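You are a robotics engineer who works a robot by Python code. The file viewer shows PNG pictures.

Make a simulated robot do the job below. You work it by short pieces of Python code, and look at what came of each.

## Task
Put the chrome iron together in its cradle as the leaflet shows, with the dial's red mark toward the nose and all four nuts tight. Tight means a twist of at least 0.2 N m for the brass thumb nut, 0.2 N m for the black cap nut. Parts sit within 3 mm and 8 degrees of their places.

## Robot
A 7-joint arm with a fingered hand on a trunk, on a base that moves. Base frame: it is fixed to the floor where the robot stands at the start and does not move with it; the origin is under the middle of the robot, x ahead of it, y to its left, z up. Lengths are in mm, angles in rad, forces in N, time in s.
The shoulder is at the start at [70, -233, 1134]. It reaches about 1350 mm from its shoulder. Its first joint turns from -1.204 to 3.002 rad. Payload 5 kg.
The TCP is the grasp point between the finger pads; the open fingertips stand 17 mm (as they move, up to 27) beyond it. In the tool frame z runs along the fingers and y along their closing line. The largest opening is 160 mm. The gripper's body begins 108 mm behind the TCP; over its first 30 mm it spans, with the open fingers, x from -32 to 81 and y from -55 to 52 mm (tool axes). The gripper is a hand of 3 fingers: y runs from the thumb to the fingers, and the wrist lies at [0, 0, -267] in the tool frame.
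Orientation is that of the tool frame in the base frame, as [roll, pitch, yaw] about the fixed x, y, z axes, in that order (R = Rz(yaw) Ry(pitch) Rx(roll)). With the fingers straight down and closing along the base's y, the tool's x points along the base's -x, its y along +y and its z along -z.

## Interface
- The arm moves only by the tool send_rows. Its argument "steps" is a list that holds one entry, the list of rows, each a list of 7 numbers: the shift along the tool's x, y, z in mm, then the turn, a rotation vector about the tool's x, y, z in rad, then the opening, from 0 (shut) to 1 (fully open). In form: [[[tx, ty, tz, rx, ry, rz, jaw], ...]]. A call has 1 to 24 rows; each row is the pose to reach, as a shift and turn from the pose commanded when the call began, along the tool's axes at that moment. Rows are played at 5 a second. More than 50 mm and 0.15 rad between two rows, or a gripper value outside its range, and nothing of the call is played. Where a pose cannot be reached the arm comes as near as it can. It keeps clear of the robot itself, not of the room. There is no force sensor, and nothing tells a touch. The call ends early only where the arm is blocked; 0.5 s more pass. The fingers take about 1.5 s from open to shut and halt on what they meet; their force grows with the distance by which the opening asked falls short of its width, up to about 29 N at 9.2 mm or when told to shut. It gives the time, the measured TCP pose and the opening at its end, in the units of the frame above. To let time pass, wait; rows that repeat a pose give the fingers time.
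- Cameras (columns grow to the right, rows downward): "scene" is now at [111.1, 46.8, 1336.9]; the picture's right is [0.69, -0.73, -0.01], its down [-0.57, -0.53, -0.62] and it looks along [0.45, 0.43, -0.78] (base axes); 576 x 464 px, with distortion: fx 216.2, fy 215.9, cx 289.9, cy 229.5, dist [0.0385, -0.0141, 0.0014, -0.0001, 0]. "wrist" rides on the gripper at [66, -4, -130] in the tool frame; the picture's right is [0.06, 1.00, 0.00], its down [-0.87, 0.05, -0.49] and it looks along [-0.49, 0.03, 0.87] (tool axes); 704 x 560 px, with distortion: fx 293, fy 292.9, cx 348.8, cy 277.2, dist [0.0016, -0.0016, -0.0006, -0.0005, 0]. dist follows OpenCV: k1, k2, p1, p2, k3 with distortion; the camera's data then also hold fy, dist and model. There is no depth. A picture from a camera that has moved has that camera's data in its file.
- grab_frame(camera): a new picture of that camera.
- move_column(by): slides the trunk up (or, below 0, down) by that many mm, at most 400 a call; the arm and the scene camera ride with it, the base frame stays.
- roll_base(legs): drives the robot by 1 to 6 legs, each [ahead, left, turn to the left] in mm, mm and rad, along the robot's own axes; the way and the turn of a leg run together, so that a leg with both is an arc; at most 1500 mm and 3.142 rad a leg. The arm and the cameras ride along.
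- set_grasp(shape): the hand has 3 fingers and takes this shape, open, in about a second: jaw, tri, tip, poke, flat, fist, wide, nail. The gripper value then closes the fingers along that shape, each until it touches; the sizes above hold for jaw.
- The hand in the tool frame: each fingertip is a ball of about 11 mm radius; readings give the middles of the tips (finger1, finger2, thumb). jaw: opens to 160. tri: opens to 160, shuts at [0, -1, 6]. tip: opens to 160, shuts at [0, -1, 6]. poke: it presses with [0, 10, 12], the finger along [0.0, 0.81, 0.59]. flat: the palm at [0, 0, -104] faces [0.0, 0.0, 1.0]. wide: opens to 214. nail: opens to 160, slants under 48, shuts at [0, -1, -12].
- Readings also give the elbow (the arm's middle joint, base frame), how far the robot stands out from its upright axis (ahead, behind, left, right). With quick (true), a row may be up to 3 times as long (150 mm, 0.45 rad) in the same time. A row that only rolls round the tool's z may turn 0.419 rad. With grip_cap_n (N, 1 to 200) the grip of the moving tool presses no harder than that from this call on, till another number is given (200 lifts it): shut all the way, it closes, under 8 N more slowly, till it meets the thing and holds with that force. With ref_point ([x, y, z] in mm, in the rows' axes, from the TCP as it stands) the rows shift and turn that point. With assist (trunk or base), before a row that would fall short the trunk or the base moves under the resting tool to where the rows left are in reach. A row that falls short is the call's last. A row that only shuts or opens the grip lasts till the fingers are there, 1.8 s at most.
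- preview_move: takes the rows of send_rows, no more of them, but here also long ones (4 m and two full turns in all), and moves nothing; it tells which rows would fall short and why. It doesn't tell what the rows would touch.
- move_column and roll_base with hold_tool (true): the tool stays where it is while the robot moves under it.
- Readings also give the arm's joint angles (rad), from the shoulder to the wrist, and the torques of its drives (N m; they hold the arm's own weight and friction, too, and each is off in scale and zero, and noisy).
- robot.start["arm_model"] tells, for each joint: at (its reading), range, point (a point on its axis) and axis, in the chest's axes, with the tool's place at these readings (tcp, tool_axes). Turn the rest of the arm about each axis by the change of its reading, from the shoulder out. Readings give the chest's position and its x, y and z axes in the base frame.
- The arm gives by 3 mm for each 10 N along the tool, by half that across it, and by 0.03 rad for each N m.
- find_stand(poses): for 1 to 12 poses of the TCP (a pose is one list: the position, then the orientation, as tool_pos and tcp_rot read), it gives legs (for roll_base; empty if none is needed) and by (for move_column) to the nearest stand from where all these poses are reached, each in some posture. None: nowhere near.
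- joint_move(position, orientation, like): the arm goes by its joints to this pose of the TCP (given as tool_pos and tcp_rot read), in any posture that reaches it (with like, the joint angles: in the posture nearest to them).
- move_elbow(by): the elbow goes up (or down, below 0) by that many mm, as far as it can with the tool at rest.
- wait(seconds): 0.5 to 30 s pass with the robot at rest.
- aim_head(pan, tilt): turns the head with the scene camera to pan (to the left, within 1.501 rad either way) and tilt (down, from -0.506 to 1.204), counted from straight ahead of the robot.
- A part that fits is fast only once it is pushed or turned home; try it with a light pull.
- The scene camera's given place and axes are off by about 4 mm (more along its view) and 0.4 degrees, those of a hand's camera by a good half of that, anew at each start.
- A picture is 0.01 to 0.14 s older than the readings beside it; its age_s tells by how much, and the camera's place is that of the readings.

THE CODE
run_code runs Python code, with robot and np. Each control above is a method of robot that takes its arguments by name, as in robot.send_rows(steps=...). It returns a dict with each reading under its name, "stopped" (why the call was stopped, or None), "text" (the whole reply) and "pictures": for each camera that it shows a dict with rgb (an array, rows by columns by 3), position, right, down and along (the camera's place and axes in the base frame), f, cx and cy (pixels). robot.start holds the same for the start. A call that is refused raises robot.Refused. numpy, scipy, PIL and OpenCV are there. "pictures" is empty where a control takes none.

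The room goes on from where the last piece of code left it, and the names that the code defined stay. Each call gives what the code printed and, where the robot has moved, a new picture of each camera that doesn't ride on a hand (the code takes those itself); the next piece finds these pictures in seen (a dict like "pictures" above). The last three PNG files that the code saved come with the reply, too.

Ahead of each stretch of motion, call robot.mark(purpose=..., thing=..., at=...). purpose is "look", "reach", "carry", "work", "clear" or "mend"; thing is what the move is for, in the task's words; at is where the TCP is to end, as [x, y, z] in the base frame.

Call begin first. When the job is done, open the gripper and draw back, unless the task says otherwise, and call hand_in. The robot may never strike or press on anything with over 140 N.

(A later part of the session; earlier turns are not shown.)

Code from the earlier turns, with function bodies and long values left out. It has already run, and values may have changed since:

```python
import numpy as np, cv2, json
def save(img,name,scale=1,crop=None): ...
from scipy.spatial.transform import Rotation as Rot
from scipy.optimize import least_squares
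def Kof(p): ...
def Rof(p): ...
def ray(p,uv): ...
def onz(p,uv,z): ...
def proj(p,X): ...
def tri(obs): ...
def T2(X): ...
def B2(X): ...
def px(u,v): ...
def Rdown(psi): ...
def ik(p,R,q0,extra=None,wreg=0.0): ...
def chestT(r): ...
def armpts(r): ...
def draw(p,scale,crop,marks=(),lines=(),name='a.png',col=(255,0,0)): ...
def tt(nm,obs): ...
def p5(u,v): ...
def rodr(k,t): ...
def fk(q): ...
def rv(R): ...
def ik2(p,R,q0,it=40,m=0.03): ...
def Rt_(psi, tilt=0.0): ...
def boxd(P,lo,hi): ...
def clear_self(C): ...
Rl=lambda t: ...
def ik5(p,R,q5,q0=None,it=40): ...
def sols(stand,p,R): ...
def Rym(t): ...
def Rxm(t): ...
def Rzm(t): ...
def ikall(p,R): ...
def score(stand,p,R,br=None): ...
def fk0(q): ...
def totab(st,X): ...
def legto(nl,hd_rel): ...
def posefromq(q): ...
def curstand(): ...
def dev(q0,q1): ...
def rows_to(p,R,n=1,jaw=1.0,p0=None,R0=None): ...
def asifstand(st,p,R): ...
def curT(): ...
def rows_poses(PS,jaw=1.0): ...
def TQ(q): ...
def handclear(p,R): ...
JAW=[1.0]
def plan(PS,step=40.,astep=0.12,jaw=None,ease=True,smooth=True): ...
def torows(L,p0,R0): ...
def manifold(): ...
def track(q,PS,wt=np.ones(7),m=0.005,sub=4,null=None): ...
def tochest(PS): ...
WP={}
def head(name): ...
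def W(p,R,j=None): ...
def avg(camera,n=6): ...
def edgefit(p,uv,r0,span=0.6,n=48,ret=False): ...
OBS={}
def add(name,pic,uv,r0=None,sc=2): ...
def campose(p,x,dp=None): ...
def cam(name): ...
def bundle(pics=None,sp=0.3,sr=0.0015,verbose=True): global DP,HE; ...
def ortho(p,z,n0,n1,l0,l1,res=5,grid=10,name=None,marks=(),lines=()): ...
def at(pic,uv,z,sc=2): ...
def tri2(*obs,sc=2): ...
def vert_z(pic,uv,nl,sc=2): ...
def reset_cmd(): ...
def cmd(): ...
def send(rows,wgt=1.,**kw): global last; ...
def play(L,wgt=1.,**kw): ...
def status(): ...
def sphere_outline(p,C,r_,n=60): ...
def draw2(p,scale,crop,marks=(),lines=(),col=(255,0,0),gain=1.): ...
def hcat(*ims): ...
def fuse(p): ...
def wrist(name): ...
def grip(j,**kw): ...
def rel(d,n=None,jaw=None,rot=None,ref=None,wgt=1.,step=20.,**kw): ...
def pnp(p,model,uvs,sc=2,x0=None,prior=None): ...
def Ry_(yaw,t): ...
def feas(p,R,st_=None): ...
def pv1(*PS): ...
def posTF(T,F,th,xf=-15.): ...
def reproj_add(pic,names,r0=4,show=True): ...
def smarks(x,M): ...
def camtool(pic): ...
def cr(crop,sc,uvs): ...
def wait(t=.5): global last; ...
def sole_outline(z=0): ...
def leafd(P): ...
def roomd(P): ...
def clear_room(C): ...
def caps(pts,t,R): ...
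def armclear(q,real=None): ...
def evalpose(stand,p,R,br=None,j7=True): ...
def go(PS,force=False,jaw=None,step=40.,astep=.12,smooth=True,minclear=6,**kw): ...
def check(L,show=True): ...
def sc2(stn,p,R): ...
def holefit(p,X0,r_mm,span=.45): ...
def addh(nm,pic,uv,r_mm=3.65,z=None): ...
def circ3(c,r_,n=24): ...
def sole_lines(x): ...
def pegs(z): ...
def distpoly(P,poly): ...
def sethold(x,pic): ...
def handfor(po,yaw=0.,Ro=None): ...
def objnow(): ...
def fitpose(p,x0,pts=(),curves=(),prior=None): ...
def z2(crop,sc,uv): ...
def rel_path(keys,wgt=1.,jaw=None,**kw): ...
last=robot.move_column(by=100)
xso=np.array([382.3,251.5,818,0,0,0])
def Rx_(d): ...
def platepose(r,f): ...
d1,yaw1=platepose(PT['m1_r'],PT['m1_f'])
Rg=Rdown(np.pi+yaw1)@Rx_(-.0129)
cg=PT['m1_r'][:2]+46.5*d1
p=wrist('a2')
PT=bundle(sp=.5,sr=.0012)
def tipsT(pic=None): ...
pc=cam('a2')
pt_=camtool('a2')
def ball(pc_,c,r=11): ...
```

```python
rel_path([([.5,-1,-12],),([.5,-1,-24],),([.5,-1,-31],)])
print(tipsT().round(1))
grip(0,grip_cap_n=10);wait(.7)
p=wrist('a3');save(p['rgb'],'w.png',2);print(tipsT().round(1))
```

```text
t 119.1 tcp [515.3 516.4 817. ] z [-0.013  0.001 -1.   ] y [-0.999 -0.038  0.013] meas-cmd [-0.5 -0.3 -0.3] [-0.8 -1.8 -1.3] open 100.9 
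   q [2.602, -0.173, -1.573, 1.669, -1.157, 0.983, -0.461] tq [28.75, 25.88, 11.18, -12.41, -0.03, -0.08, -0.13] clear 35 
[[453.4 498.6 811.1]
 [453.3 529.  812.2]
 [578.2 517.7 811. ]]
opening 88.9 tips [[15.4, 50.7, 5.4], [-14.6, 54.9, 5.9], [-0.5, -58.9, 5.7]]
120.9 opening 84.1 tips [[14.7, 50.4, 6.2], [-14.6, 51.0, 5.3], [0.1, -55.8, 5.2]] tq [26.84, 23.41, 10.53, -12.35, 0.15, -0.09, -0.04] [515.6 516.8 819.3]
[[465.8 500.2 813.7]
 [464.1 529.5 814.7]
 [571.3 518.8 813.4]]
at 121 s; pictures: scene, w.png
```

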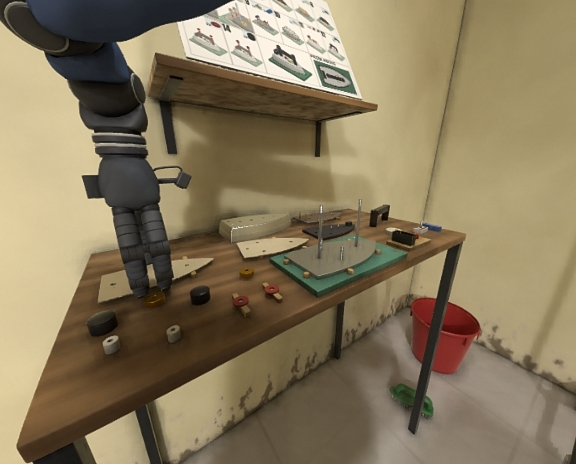

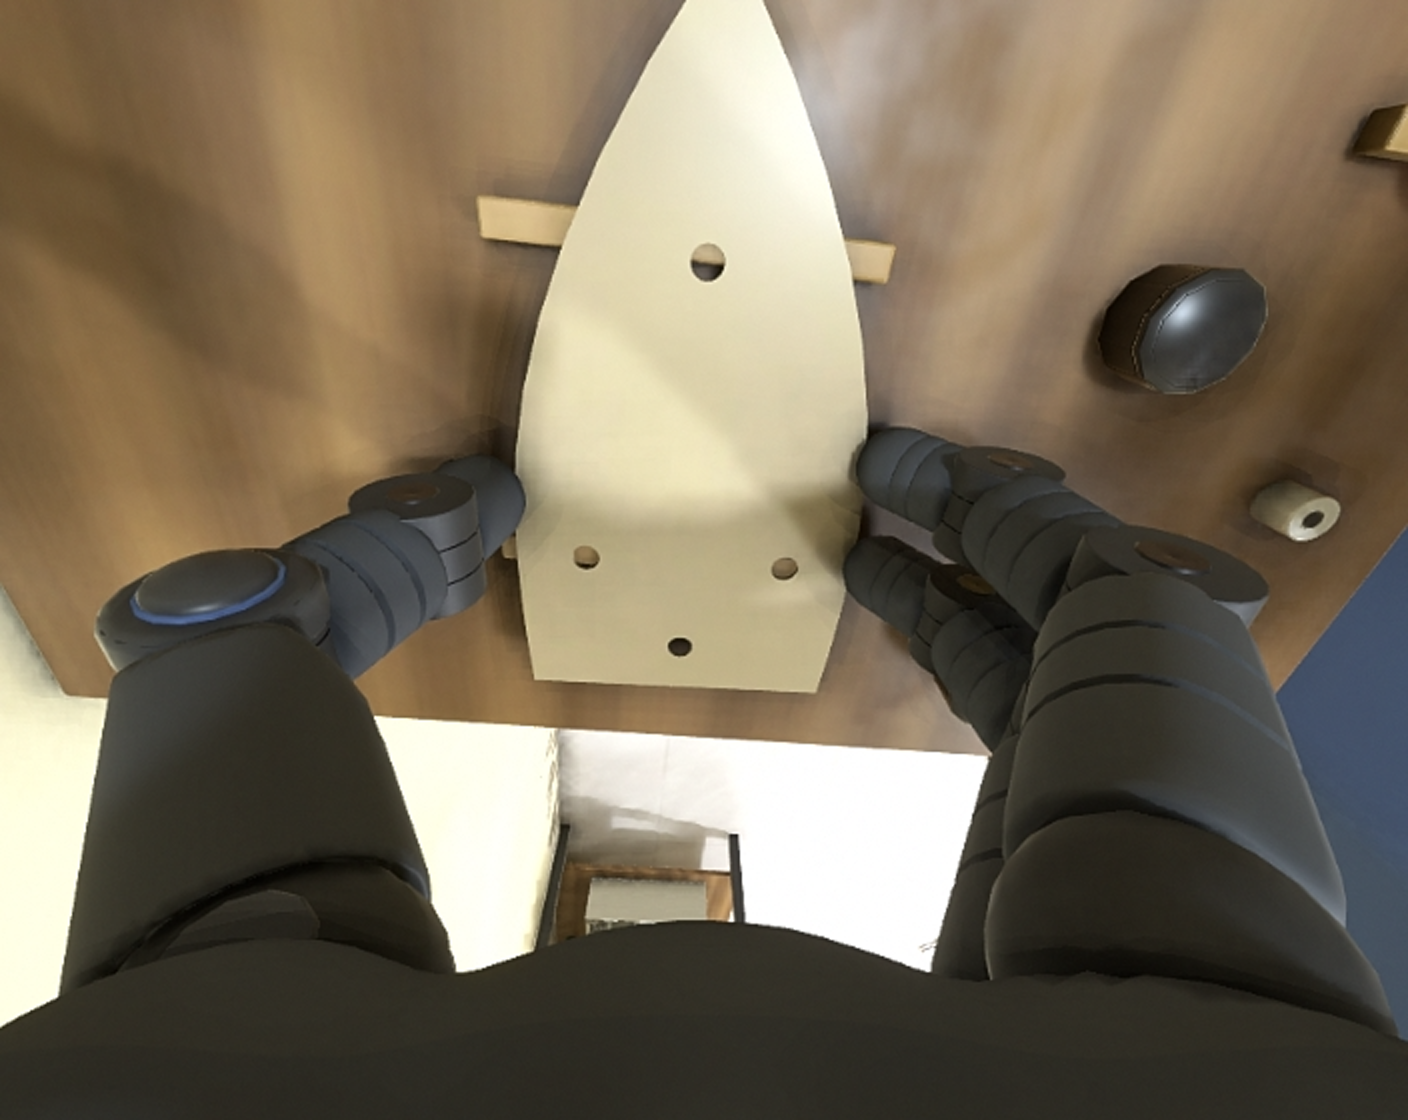

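```python
MH=np.array([[0,0,0],[0,-106,0],[28,-30,0],[-28,-30,0.]])
def holes_px(pic,uvs,z,r_mm=3.65,pc=None):
    p=pc or cam(pic);out=[]
    for uv in uvs:
        X0=T2(onz(p,(np.array(uv)+.5)/2-.5,z));X,r_,e=holefit(p,X0,r_mm);out.append((proj(p,B2(X))+.5)*2-.5)
    return np.array(out)
U=holes_px('a3',[(680,647),(708,262),(586,556),(785,568)],809)
x,e=pnp('a3',MH,U,x0=np.r_[512,564,809,0,0,.04]);print(x.round(3),e);print(T2(smarks(x,MH)).round(1))
U2=[(OBS[k]['a2']+.5)*2-.5 for k in('m1_r','m1_f','m1_a','m1_b')]
x2,e=pnp('a2',MH,U2,x0=np.r_[512,564,809,0,0,.04]);print(x2.round(3),e)
pt_=camtool('a3')
save(draw2(pt_,5,(210,190,490,330),lines=[ball(pt_,B2(t)) for t in tipsT()],gain=1.5),'o.png')
h=head('h');save(draw2(h,10,(90,245,220,320),gain=1.6),'h.png')
```

```text
[515.844 565.068 809.209  -0.002   0.001   0.031] 0.07826664390404403
[[515.8 565.1 809.2]
 [519.1 459.1 809.4]
 [544.8 535.9 809.2]
 [488.8 534.2 809.3]]
[512.971 563.932 809.234  -0.004  -0.      0.04 ] 0.015729410663482213
at 121 s; pictures: o.png, h.png
```

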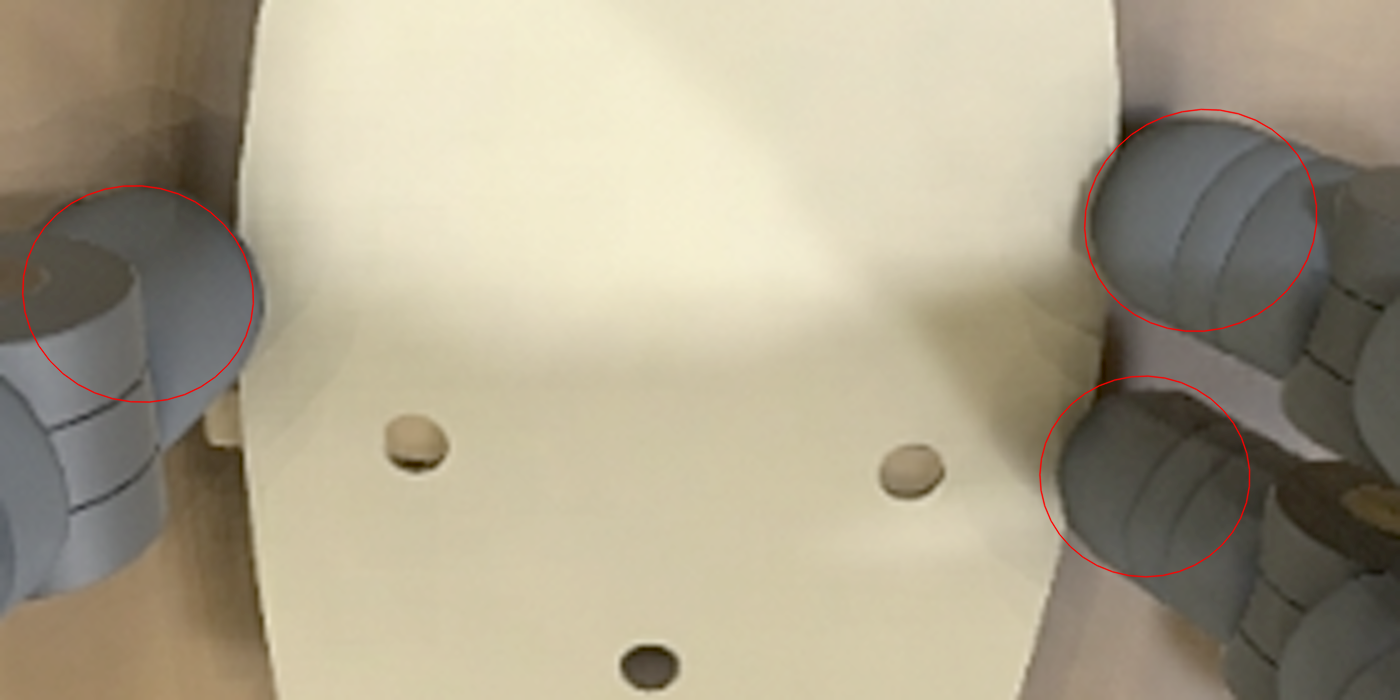

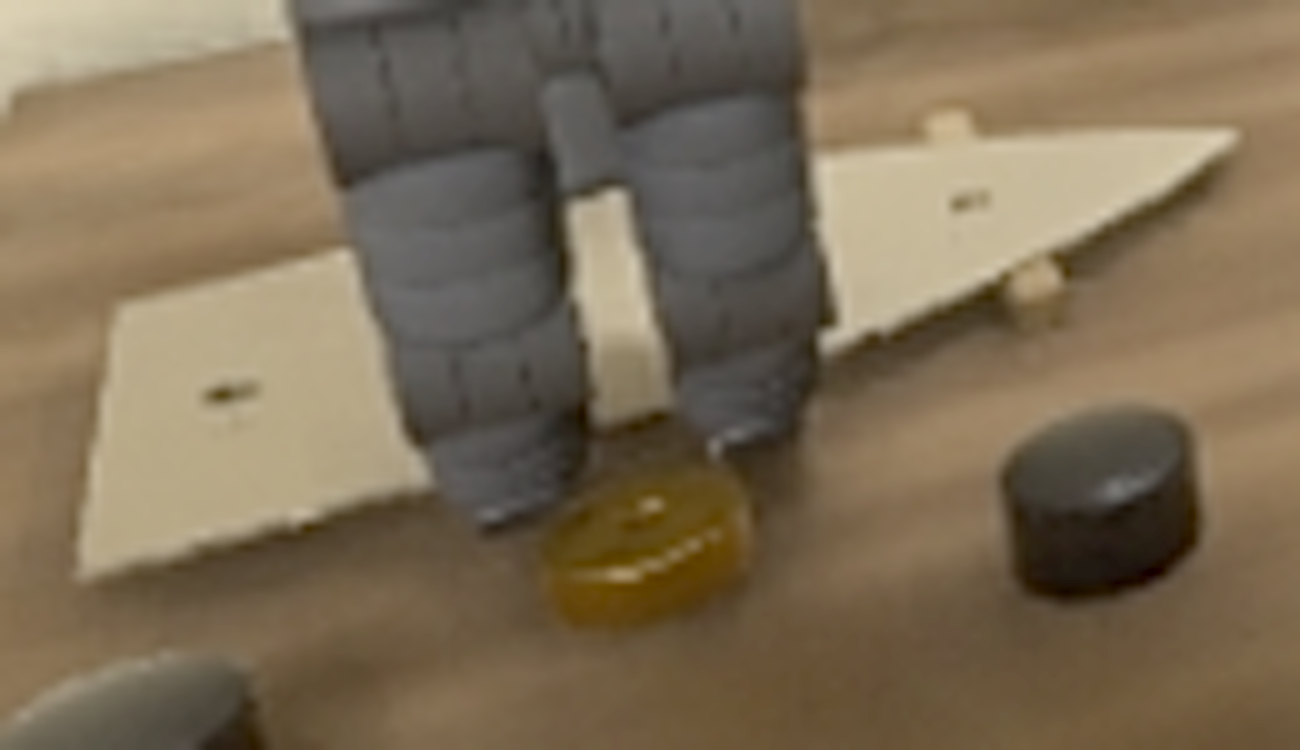

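```python
wait(1.);print(tipsT().round(1));print(last['text'][:1500])
```

```text
121.9 opening 85.0 tips [[14.7, 50.4, 6.2], [-14.6, 51.0, 5.3], [0.1, -55.8, 5.2]] tq [27.02, 23.08, 11.96, -10.82, 0.0, 0.16, -0.04] [515.9 516.8 819.3]
[[466.  500.2 813.7]
 [464.3 529.5 814.7]
 [571.6 518.8 813.4]]
clock: 121.9
tool_pos: [297.4, 666.9, 819.3]
tcp_rot: [3.129, 0.001, -1.168]
opening: 85.0
shape: jaw
fingertips: [[14.7, 50.4, 6.2], [-14.6, 51.0, 5.3], [0.1, -55.8, 5.2]]
joint angles: [2.604, -0.173, -1.574, 1.667, -1.159, 0.986, -0.464]
joint torques: [27.02, 23.08, 11.96, -10.82, 0.0, 0.16, -0.04]
elbow: [37.0, 294.5, 1206.2]
trunk travel left (down, up): [-127.0, 813.0]
robot x, y, heading: [-215.0, 564.4, -0.548]
stands out: [464.0, 280.0, 437.0, 313.0]
chest position: [-211.2, 563.1, 736.3]
chest axes: [[0.8543, -0.5197, -0.0026], [0.5197, 0.8543, 0.0003], [0.0021, -0.0016, 1.0]]
head pan, tilt: [0.3, 0.3]
at 122 s; pictures: scene
```

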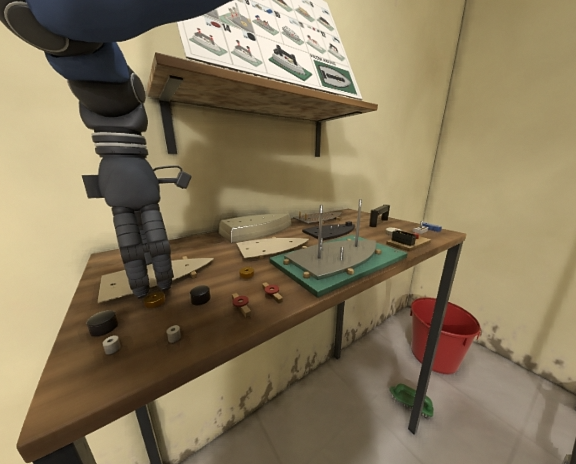

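```python
robot.mark(purpose='carry',thing='first mica sheet',at=B2([382.3,205,940]).tolist())
rel_path([([0,0,3],),([0,0,7],),([0,0,12],)])
print(last['fingertips'])
p=wrist('a4');save(p['rgb'],'w.png',2)
U=holes_px('a4',[(680,647),(708,262),(586,556),(785,568)],819)
x,e=pnp('a4',MH,U,x0=np.r_[512,564,819,0,0,.04]);print(x.round(3),e,U.round(1))
```

```text
t 123.0 tcp [516.1 516.5 828.9] z [-0.015  0.001 -1.   ] y [-0.999 -0.038  0.015] meas-cmd [ 0.4 -0.  -0.3] [ 0.4  0.3 -1.1] open 66.0 
   q [2.627, -0.171, -1.587, 1.656, -1.145, 1.011, -0.469] tq [27.1, 25.81, 10.86, -13.78, -0.15, -0.04, -0.14] clear 30 
[[15.4, 40.4, 5.9], [-14.9, 43.4, 5.5], [-0.2, -44.5, 4.5]]
[516.867 565.124 819.685  -0.023  -0.016   0.01 ] 2.7922643429504888 [[679.  646.1]
 [713.8 261.3]
 [585.7 559.3]
 [777.2 573.2]]
at 123 s; pictures: scene, w.png
```

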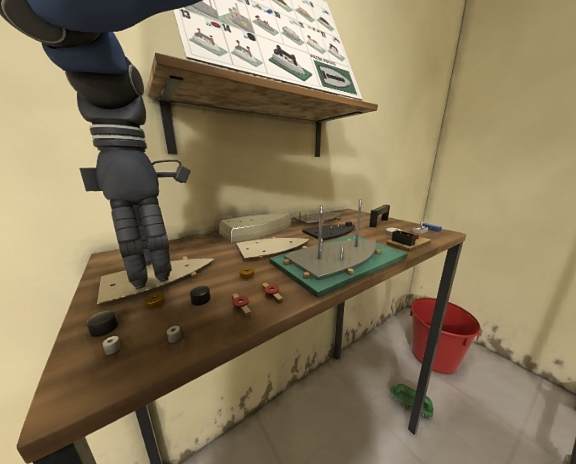

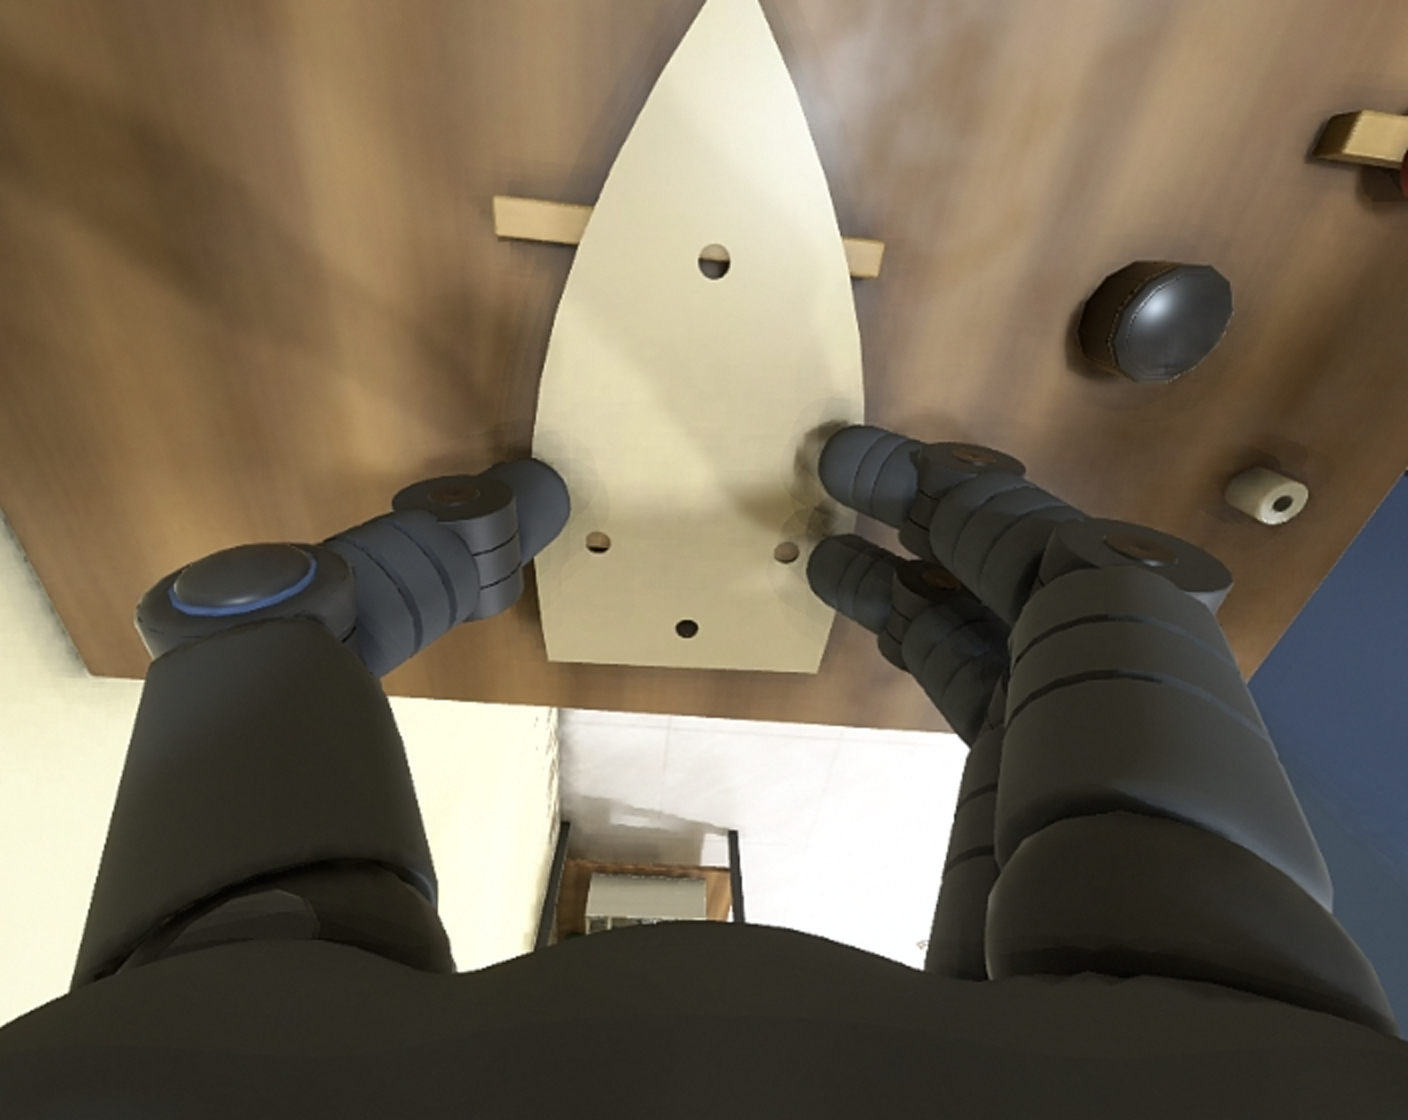

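```python
robot.mark(purpose='mend',thing='first mica sheet',at=B2([517,517,852]).tolist())
rel([1,0,23],n=2,jaw=.62)
p=wrist('a5');h=head('h8');print(last['fingertips'])
last=robot.set_grasp(shape='nail');JAW[0]=1.;print(last['fingertips'],last['opening'])
p=wrist('a5b')
grip(.62)
p=wrist('a6');h=head('h9')
save(np.vstack([draw2(WP[k],2,(0,180,704,400),gain=1.6) for k in('a5','a5b','a6')]),'w.png')
save(np.hstack([draw2(WP[k],7,(95,170,195,300),gain=1.6) for k in('h8','h9')]),'h.png')
```

```text
t 124.4 tcp [516.7 517.7 851.4] z [-0.013  0.001 -1.   ] y [-0.999 -0.037  0.013] meas-cmd [ 0.   1.  -0.7] [-0.5 -1.6 -2.1] open 97.5 
   q [2.662, -0.171, -1.597, 1.618, -1.161, 1.056, -0.511] tq [25.63, 26.79, 11.13, -13.4, -0.18, -0.03, -0.2] clear 25 
[[14.8, 59.7, 6.6], [-15.2, 59.2, 5.7], [-0.5, -61.4, 5.3]]
[[14.9, 90.2, 7.1], [-15.0, 88.9, 7.1], [-0.4, -90.5, 5.9]] 159.8
opening 99.6 tips [[14.9, 60.7, 6.2], [-14.9, 59.6, 7.4], [0.0, -61.7, 4.6]]
at 127 s; pictures: scene, w.png, h.png
```

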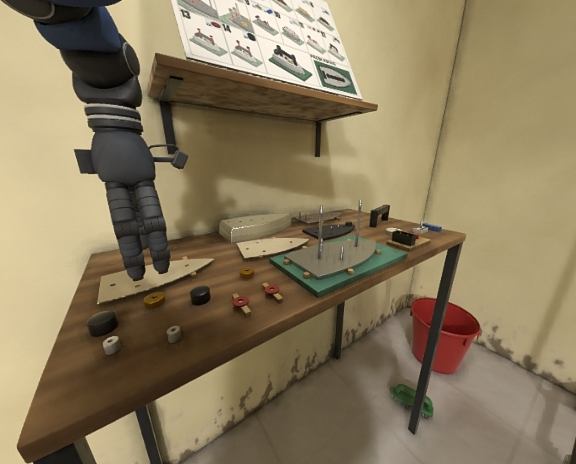

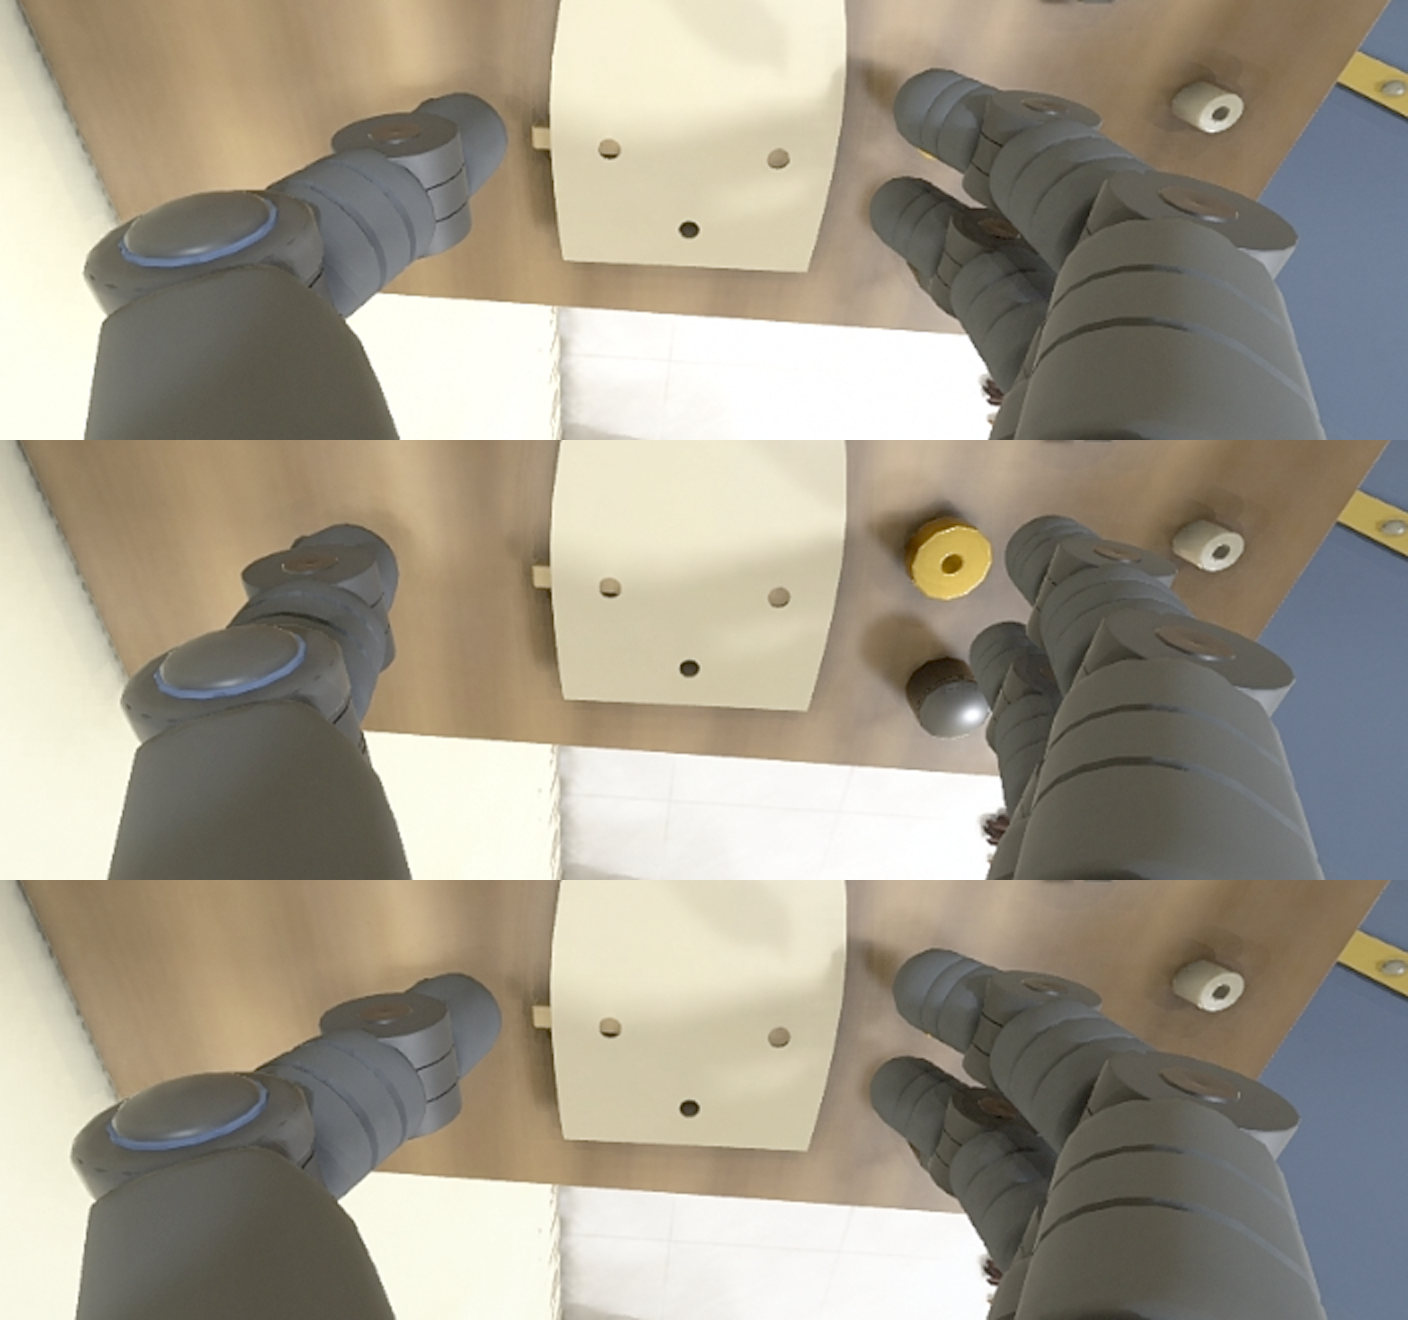

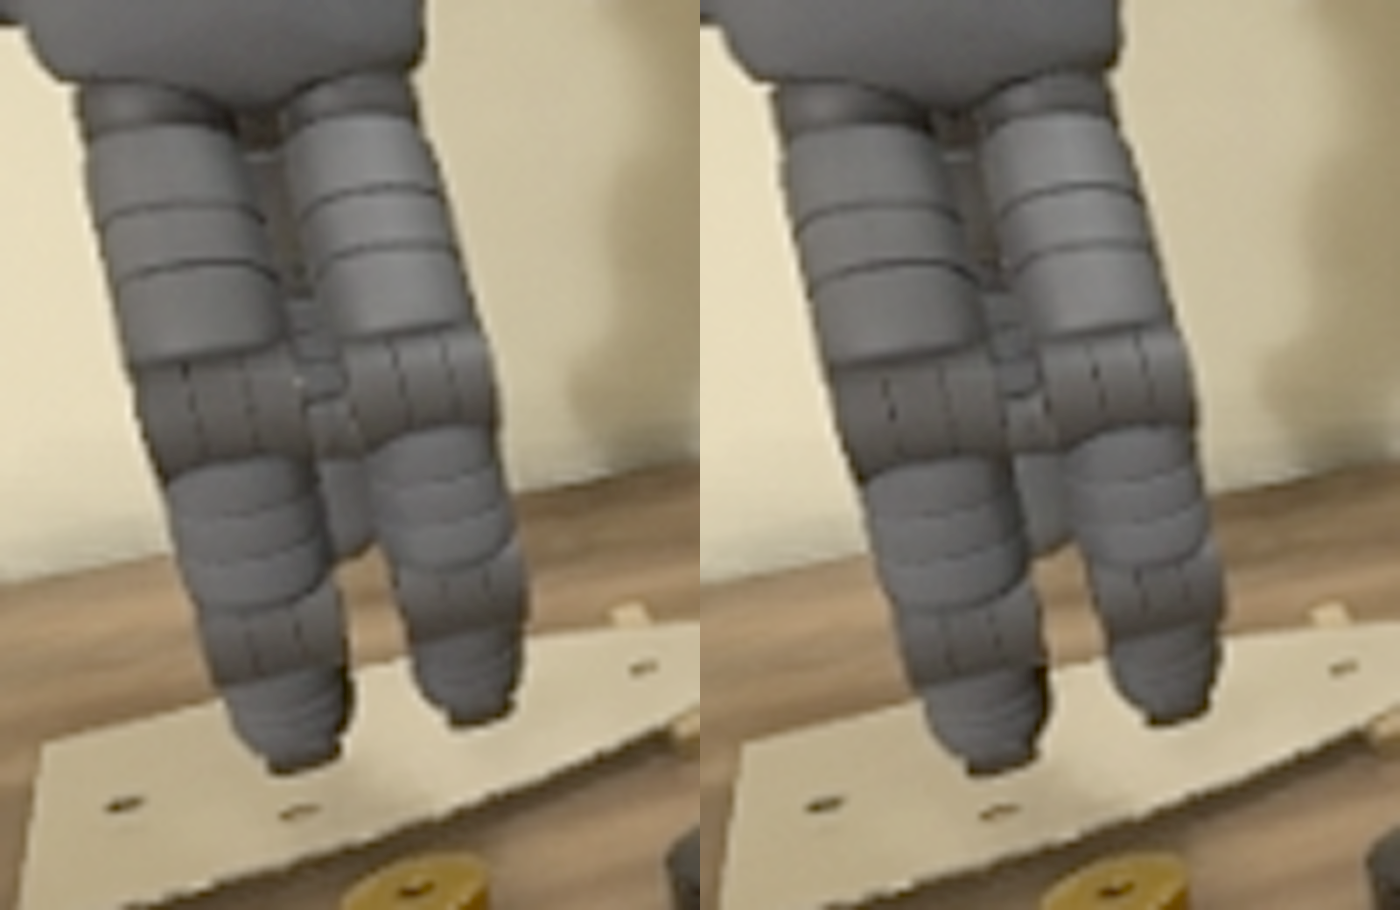

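```python
print([k for k in WP if WP[k]['rgb'].shape[1]==576])
ims=[cv2.resize(WP[k]['rgb'],None,fx=.8,fy=.8) for k in ['h2','h3','h4','h5','h6','h7']]
save(np.vstack([np.hstack(ims[:3]),np.hstack(ims[3:])]),'o.png')
save(draw2(WP['h20'],12,(260,120,380,200),gain=1.8),'o2.png')
```

```text
['h2', 'h', 'h3', 'h4', 'h5', 'h6', 'h7', 'h20', 'h8', 'h9']
at 127 s; pictures: o.png, o2.png
```

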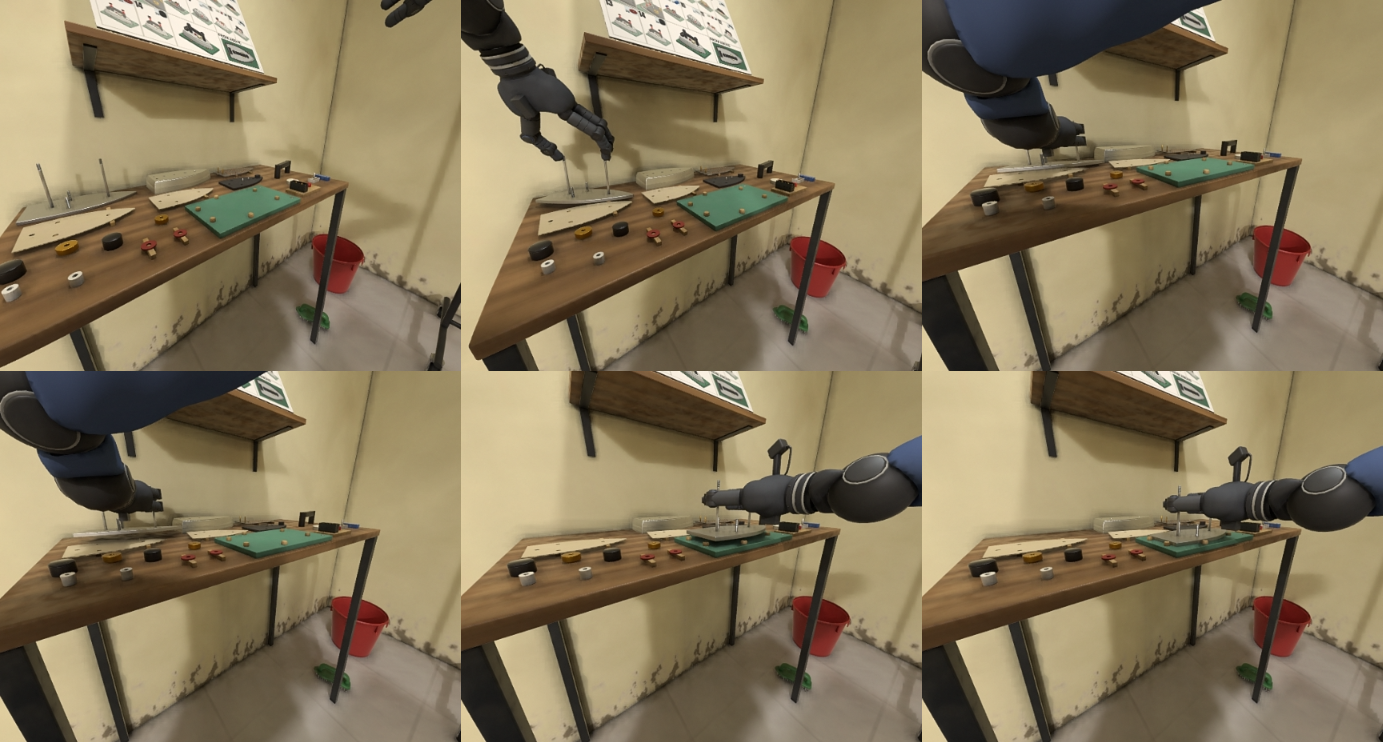

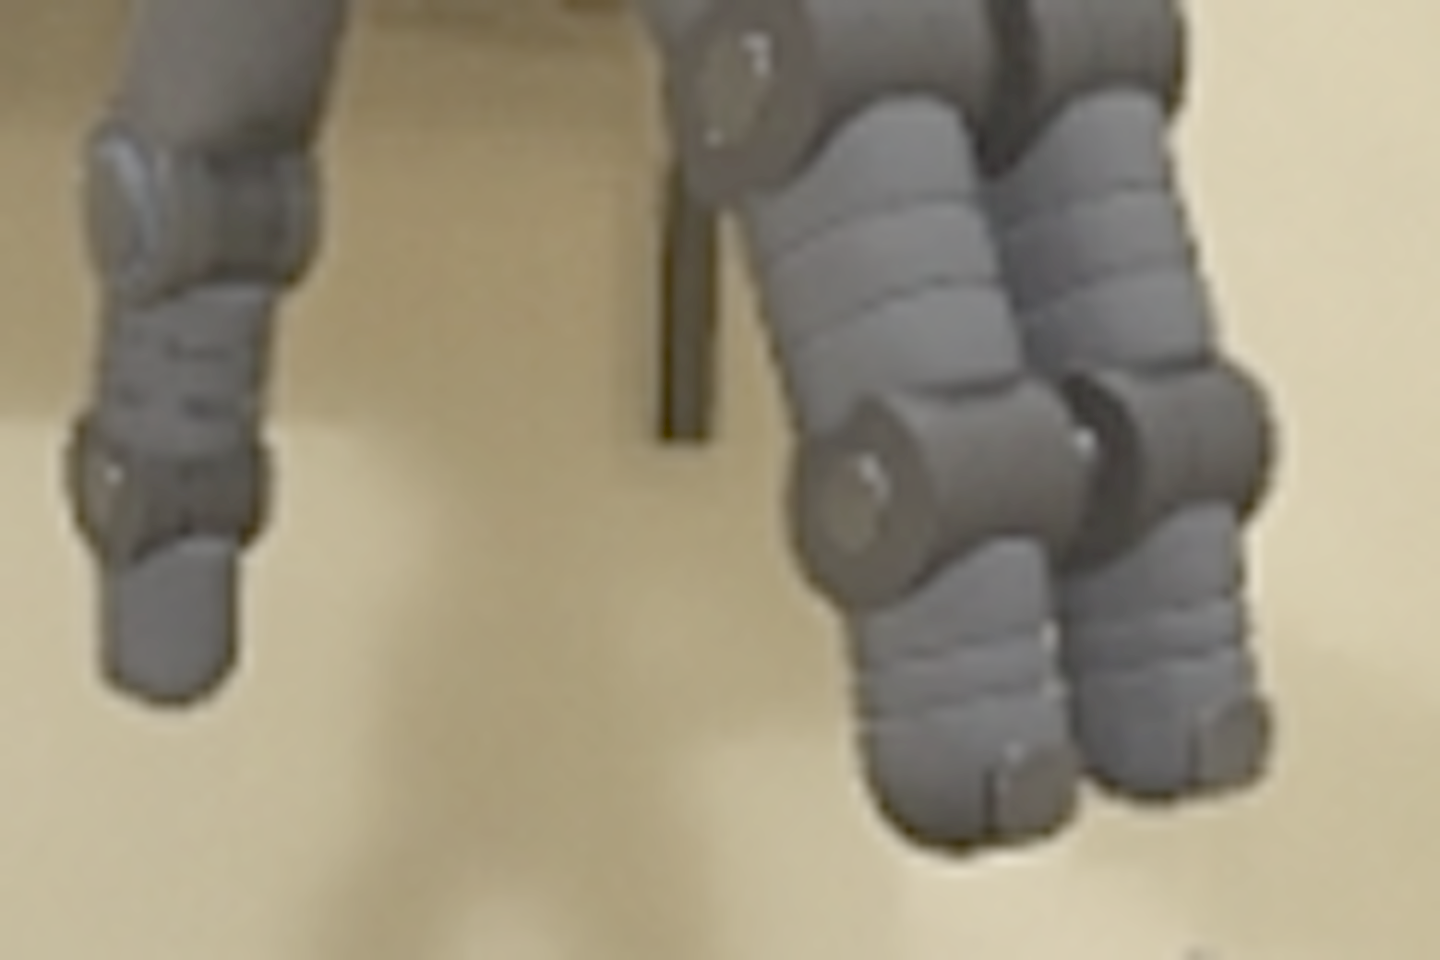

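```python
def intool(pic,uv,xplane):
    p=camtool(pic);d=ray(p,(np.array(uv)+.5)/2-.5);d=np.array(d).reshape(3);o=(p['position']-WP[pic]['tp'])@WP[pic]['tR'];d=d@WP[pic]['tR'];return o+d*(xplane-o[0])/d[0]
for xp in(11,12,13):
    print(xp,'f1 DIP',intool('a2',(1048,467),15+xp).round(1),'PIP',intool('a2',(1205,565),15+xp+1).round(1),'f2 DIP',intool('a2',(1000,581),-15+xp).round(1),'th DIP',intool('a2',(381,493),xp).round(1),'PIP',intool('a2',(190,592),xp+4).round(1))
    print('   open: f1 DIP',intool('a1',(1126,472),15+xp).round(1),'PIP',intool('a1',(1200,563),15+xp+1).round(1),'th DIP',intool('a1',(279,485),xp).round(1))
    print('   66: f1 DIP',intool('a4',(973,458),15+xp).round(1),'th DIP',intool('a4',(453,497),xp).round(1))
hp=WP['h9'];T=tipsT('a6')
L=[ball(hp,B2(t)) for t in T]
im1=draw2(hp,14,(115,255,175,300),lines=L,gain=1.6)
hp=WP['h'];T=tipsT('a3');im2=draw2(hp,14,(120,270,180,315),lines=[ball(hp,B2(t)) for t in T]+[B2(circ3((433.7,515.5,811),13)),B2(circ3((433.7,515.5,800),13))],gain=1.6)
save(np.hstack([im1,im2]),'o.png')
hp=WP['h3'];save(draw2(hp,10,(70,140,200,220),gain=1.8),'o2.png')
```

```text
11 f1 DIP [ 26.   71.3 -18.6] PIP [ 27.   72.3 -59.6] f2 DIP [ -4.   72.8 -14.8] th DIP [ 11.  -66.5 -18.5] PIP [ 15.  -71.6 -62.9]
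   open: f1 DIP [ 26.   87.8 -18.7] PIP [ 27.   72.  -59.1] th DIP [ 11.  -88.  -17.6]
   66: f1 DIP [ 26.   56.8 -15.9] th DIP [ 11.  -51.6 -18.3]
12 f1 DIP [ 27.   69.4 -21.5] PIP [ 28.   70.3 -61.5] f2 DIP [ -3.   71.7 -16.5] th DIP [ 12.  -65.4 -20.6] PIP [ 16.  -70.3 -64.3]
   open: f1 DIP [ 27.   85.4 -21.6] PIP [ 28.  70. -61.] th DIP [ 12.  -86.5 -19.7]
   66: f1 DIP [ 27.   55.2 -18.9] th DIP [ 12.  -50.7 -20.4]
13 f1 DIP [ 28.   67.5 -24.4] PIP [ 29.   68.4 -63.4] f2 DIP [ -2.   70.6 -18.2] th DIP [ 13.  -64.2 -22.7] PIP [ 17.  -68.9 -65.7]
   open: f1 DIP [ 28.   83.1 -24.5] PIP [ 29.   68.  -62.9] th DIP [ 13.  -84.9 -21.8]
   66: f1 DIP [ 28.   53.7 -21.9] th DIP [ 13.  -49.8 -22.5]
at 127 s; pictures: o.png, o2.png
```

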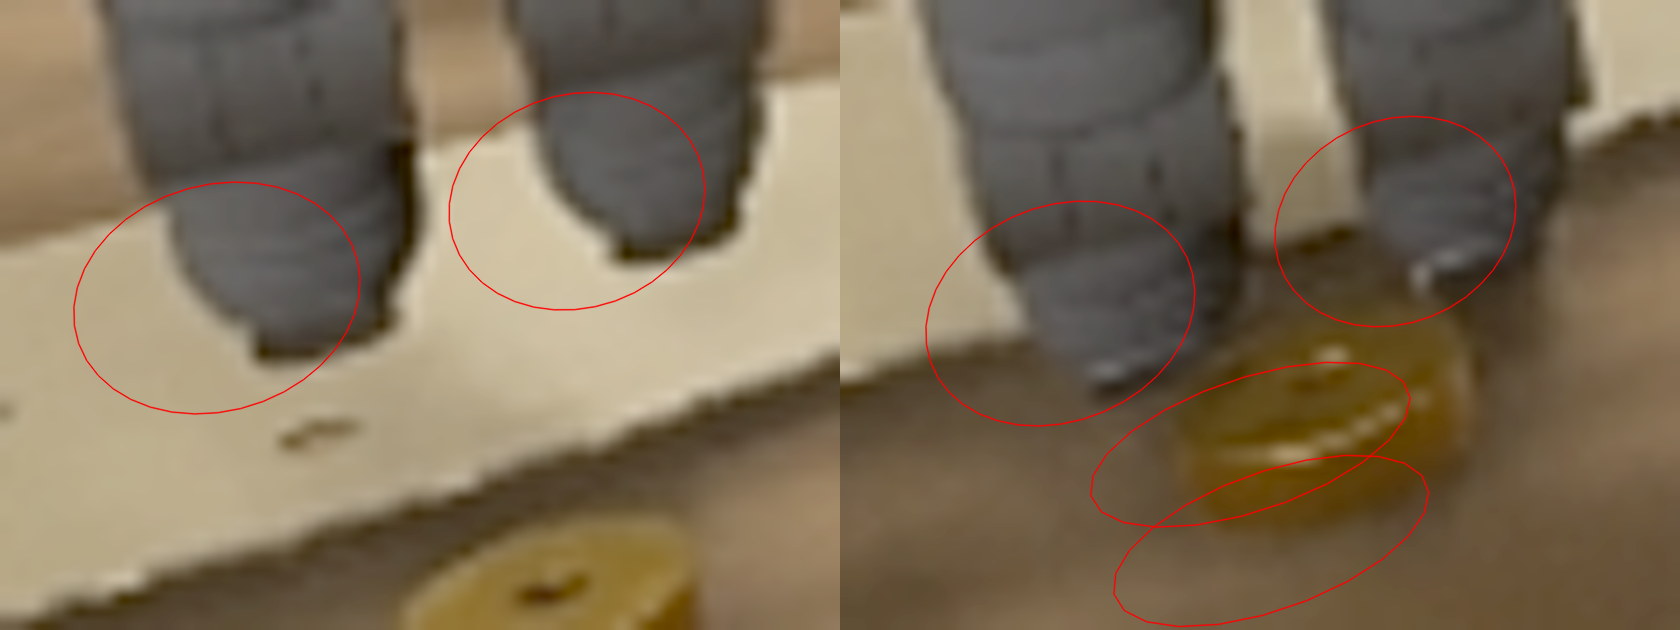

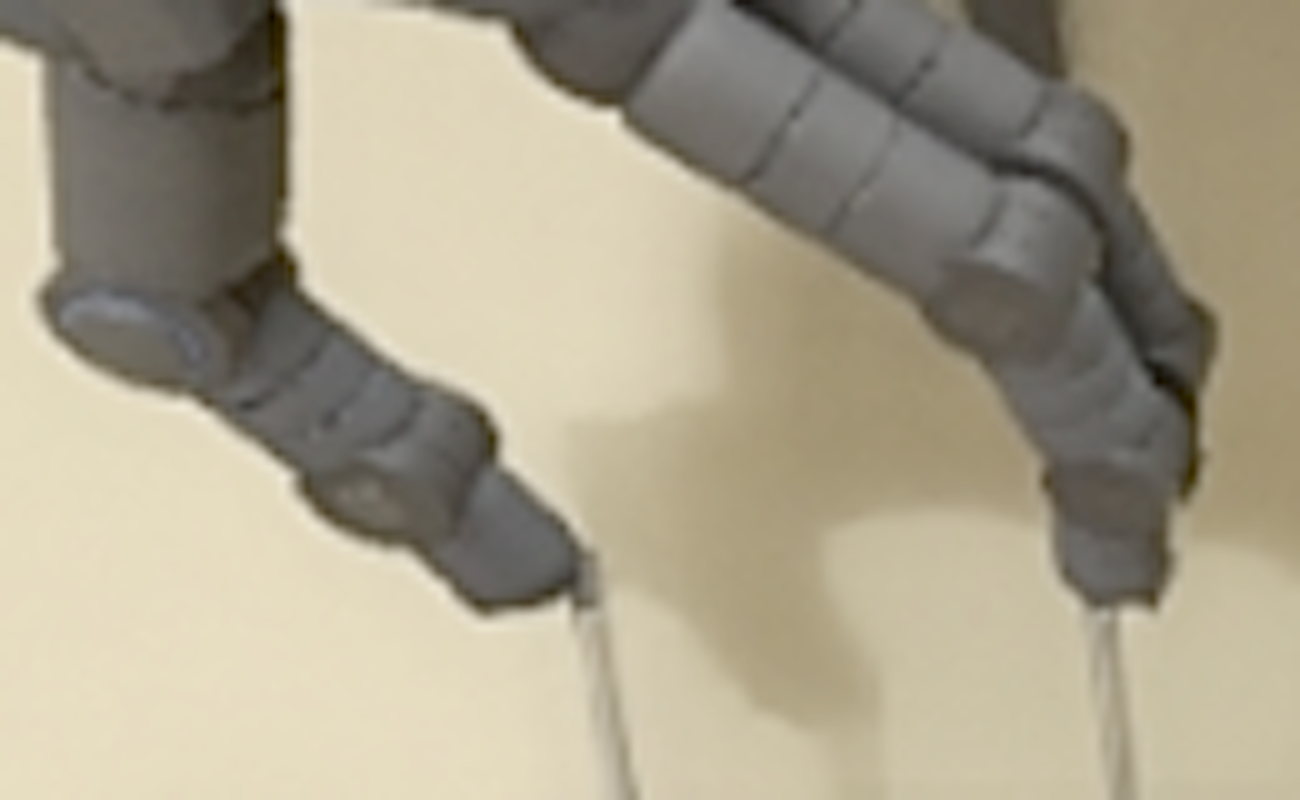

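```python
def sil(pic,k,r=11.,off=np.zeros(3)):
    p=camtool(pic);P=WP[pic];t=P['tips'][k]+off;c=P['tp']+P['tR']@t
    d=c-p['position'];D=np.linalg.norm(d);d/=D
    ax=P['tR']@np.array([0,(-1 if k<2 else 1)*.35,1.]);u=ax-d*(ax@d);u/=np.linalg.norm(u);v=np.cross(d,u)
    out=[]
    for th in np.linspace(-1.2,1.2,17):
        e=u*np.cos(th)+v*np.sin(th);rr=np.arange(7.5,14.5,.05);U=proj(p,c+np.outer(rr,e))
        if U.min()<2 or U[:,0].max()>700 or U[:,1].max()>556: continue
        V=cv2.remap(P['rgb'].astype(np.float32),U[None,:,0].astype(np.float32),U[None,:,1].astype(np.float32),cv2.INTER_CUBIC)[0].mean(1)
        G=V[10:]-V[:-10];i=G.argmax()
        if G[i]>22 and 3<i<len(G)-4 and V[:i].mean()<110: out.append(U[i+5])
    return np.array(out)
SI=[]
for pic in WP:
    if 'tips' not in WP[pic]: continue
    for k in range(3):
        U=sil(pic,k)
        if len(U)>=10: SI.append((pic,k,U))
print(len(SI),sorted({s[0] for s in SI}))
def fitball(pic,k,U,r):
    p=camtool(pic);P=WP[pic];d=ray(p,U)@P['tR'];o=(p['position']-P['tp'])@P['tR'];return o,d
DATA=[(fitball(pic,k,U,11),WP[pic]['tips'][k],k,pic) for pic,k,U in SI]
def f(x):
    r=[]
    for i,((o,d),t,k,pic) in enumerate(DATA):
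        c=t+x[:3]+x[5+3*i:8+3*i]-o;r.append((np.linalg.norm(np.cross(d,c),axis=1)-x[3+(k==2)])/.15);r.append(x[5+3*i:8+3*i]/.45)
    return np.concatenate(r)
o=least_squares(f,np.r_[0,0,0,11,11,np.zeros(3*len(DATA))],loss='soft_l1');cov=np.linalg.inv(o.jac.T@o.jac)
print(o.x[:5].round(2),np.sqrt(np.diag(cov))[:5].round(2),np.median(np.abs(o.fun)))
for i,dd in enumerate(DATA):
    if dd[3] in('a2','a3','a4','a1'):print(dd[3],dd[2],(dd[1]+o.x[:3]+o.x[5+3*i:8+3*i]).round(1))
```

```text
74 ['a1', 'a2', 'a3', 'a4', 'a5', 'a5b', 'a6', 'g1', 'g10', 'g11', 'g12', 'g13', 'g2', 'g3', 'g4', 'g5', 'g6', 'g7', 'g8', 'g9', 'k1', 'k2', 'k3', 'k4', 'k5', 'leaf', 's1', 's2', 's3', 'w1', 'w2']
[-0.43  0.32  0.07 10.28 11.8 ] [0.1  0.09 0.18 0.03 0.04] 0.48918868343860095
a1 2 [ -0.5 -91.4   4.6]
a2 0 [14.6 61.8  6.9]
a2 2 [ -0.8 -62.4   5.2]
a3 0 [14.5 48.6  6.3]
a3 2 [ -0.5 -55.6   5.1]
a4 0 [14.9 40.4  6. ]
a4 1 [-15.5  42.2   5.6]
a4 2 [ -0.4 -43.8   4.6]
at 127 s; pictures: none, as the robot has not moved
```

```python
ks=['g13','k1','k2','k3','k4','k5']
ims=[draw2(WP[k],2.2,(240,130,450,400),gain=1.5) for k in ks]
save(np.vstack([np.hstack(ims[:3]),np.hstack(ims[3:])]),'o.png')
for k in ks: print(k,WP[k]['tips'].tolist(),T2(WP[k]['tp']).round(1))
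print(robot.start.keys())
print(robot.start['text'][:3000])
```

```text
g13 [[14.5, 90.5, 7.0], [-15.0, 90.7, 6.6], [-0.6, -91.7, 4.1]] [564. 471. 963.]
k1 [[15.3, 77.7, 6.0], [-14.6, 77.5, 5.7], [0.3, -80.4, 4.9]] [572.7 471.9 883.4]
k2 [[14.9, 30.5, 3.9], [-15.2, 31.5, 3.7], [0.2, -41.8, 2.0]] [661.5 449.4 872.5]
k3 [[14.9, 30.5, 3.9], [-15.2, 31.5, 3.7], [0.2, -41.8, 2.0]] [661.7 449.3 887.8]
k4 [[14.9, 30.5, 3.9], [-15.1, 29.7, 3.2], [0.2, -41.8, 2.0]] [433.9 194.3 894.5]
k5 [[14.9, 30.5, 3.9], [-14.9, 30.2, 2.9], [0.2, -41.8, 2.0]] [435.6 194.9 884.4]
dict_keys(['stopped', 'text', 'clock', 'tool_pos', 'tcp_rot', 'opening', 'shape', 'fingertips', 'joint angles', 'joint torques', 'elbow', 'trunk travel left (down, up)', 'robot x, y, heading', 'stands out', 'chest position', 'chest axes', 'head pan, tilt', 'pictures', 'arm_model'])
clock: 0.0
tool_pos: [788.0, -385.5, 1173.1]
tcp_rot: [3.138, 0.004, -3.141]
opening: 159.9
shape: jaw
fingertips: [[14.6, 90.4, 6.5], [-14.8, 90.2, 6.4], [0.2, -92.0, 4.7]]
joint angles: [-0.595, 2.56, 0.719, 1.499, -1.463, 0.77, 0.611]
joint torques: [44.34, 17.82, 15.9, -10.28, -0.05, 0.04, -0.12]
elbow: [364.9, -517.0, 1520.3]
trunk travel left (down, up): [-524.0, 416.0]
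robot x, y, heading: [0.5, 2.6, 0.001]
stands out: [849.0, 280.0, 280.0, 629.0]
chest position: [3.8, -5.1, 1133.5]
chest axes: [[1.0, 0.0, -0.0041], [0.0, 1.0, 0.0042], [0.0041, -0.0042, 1.0]]
head pan, tilt: [0.756, 0.901]
at 127 s; pictures: o.png
```

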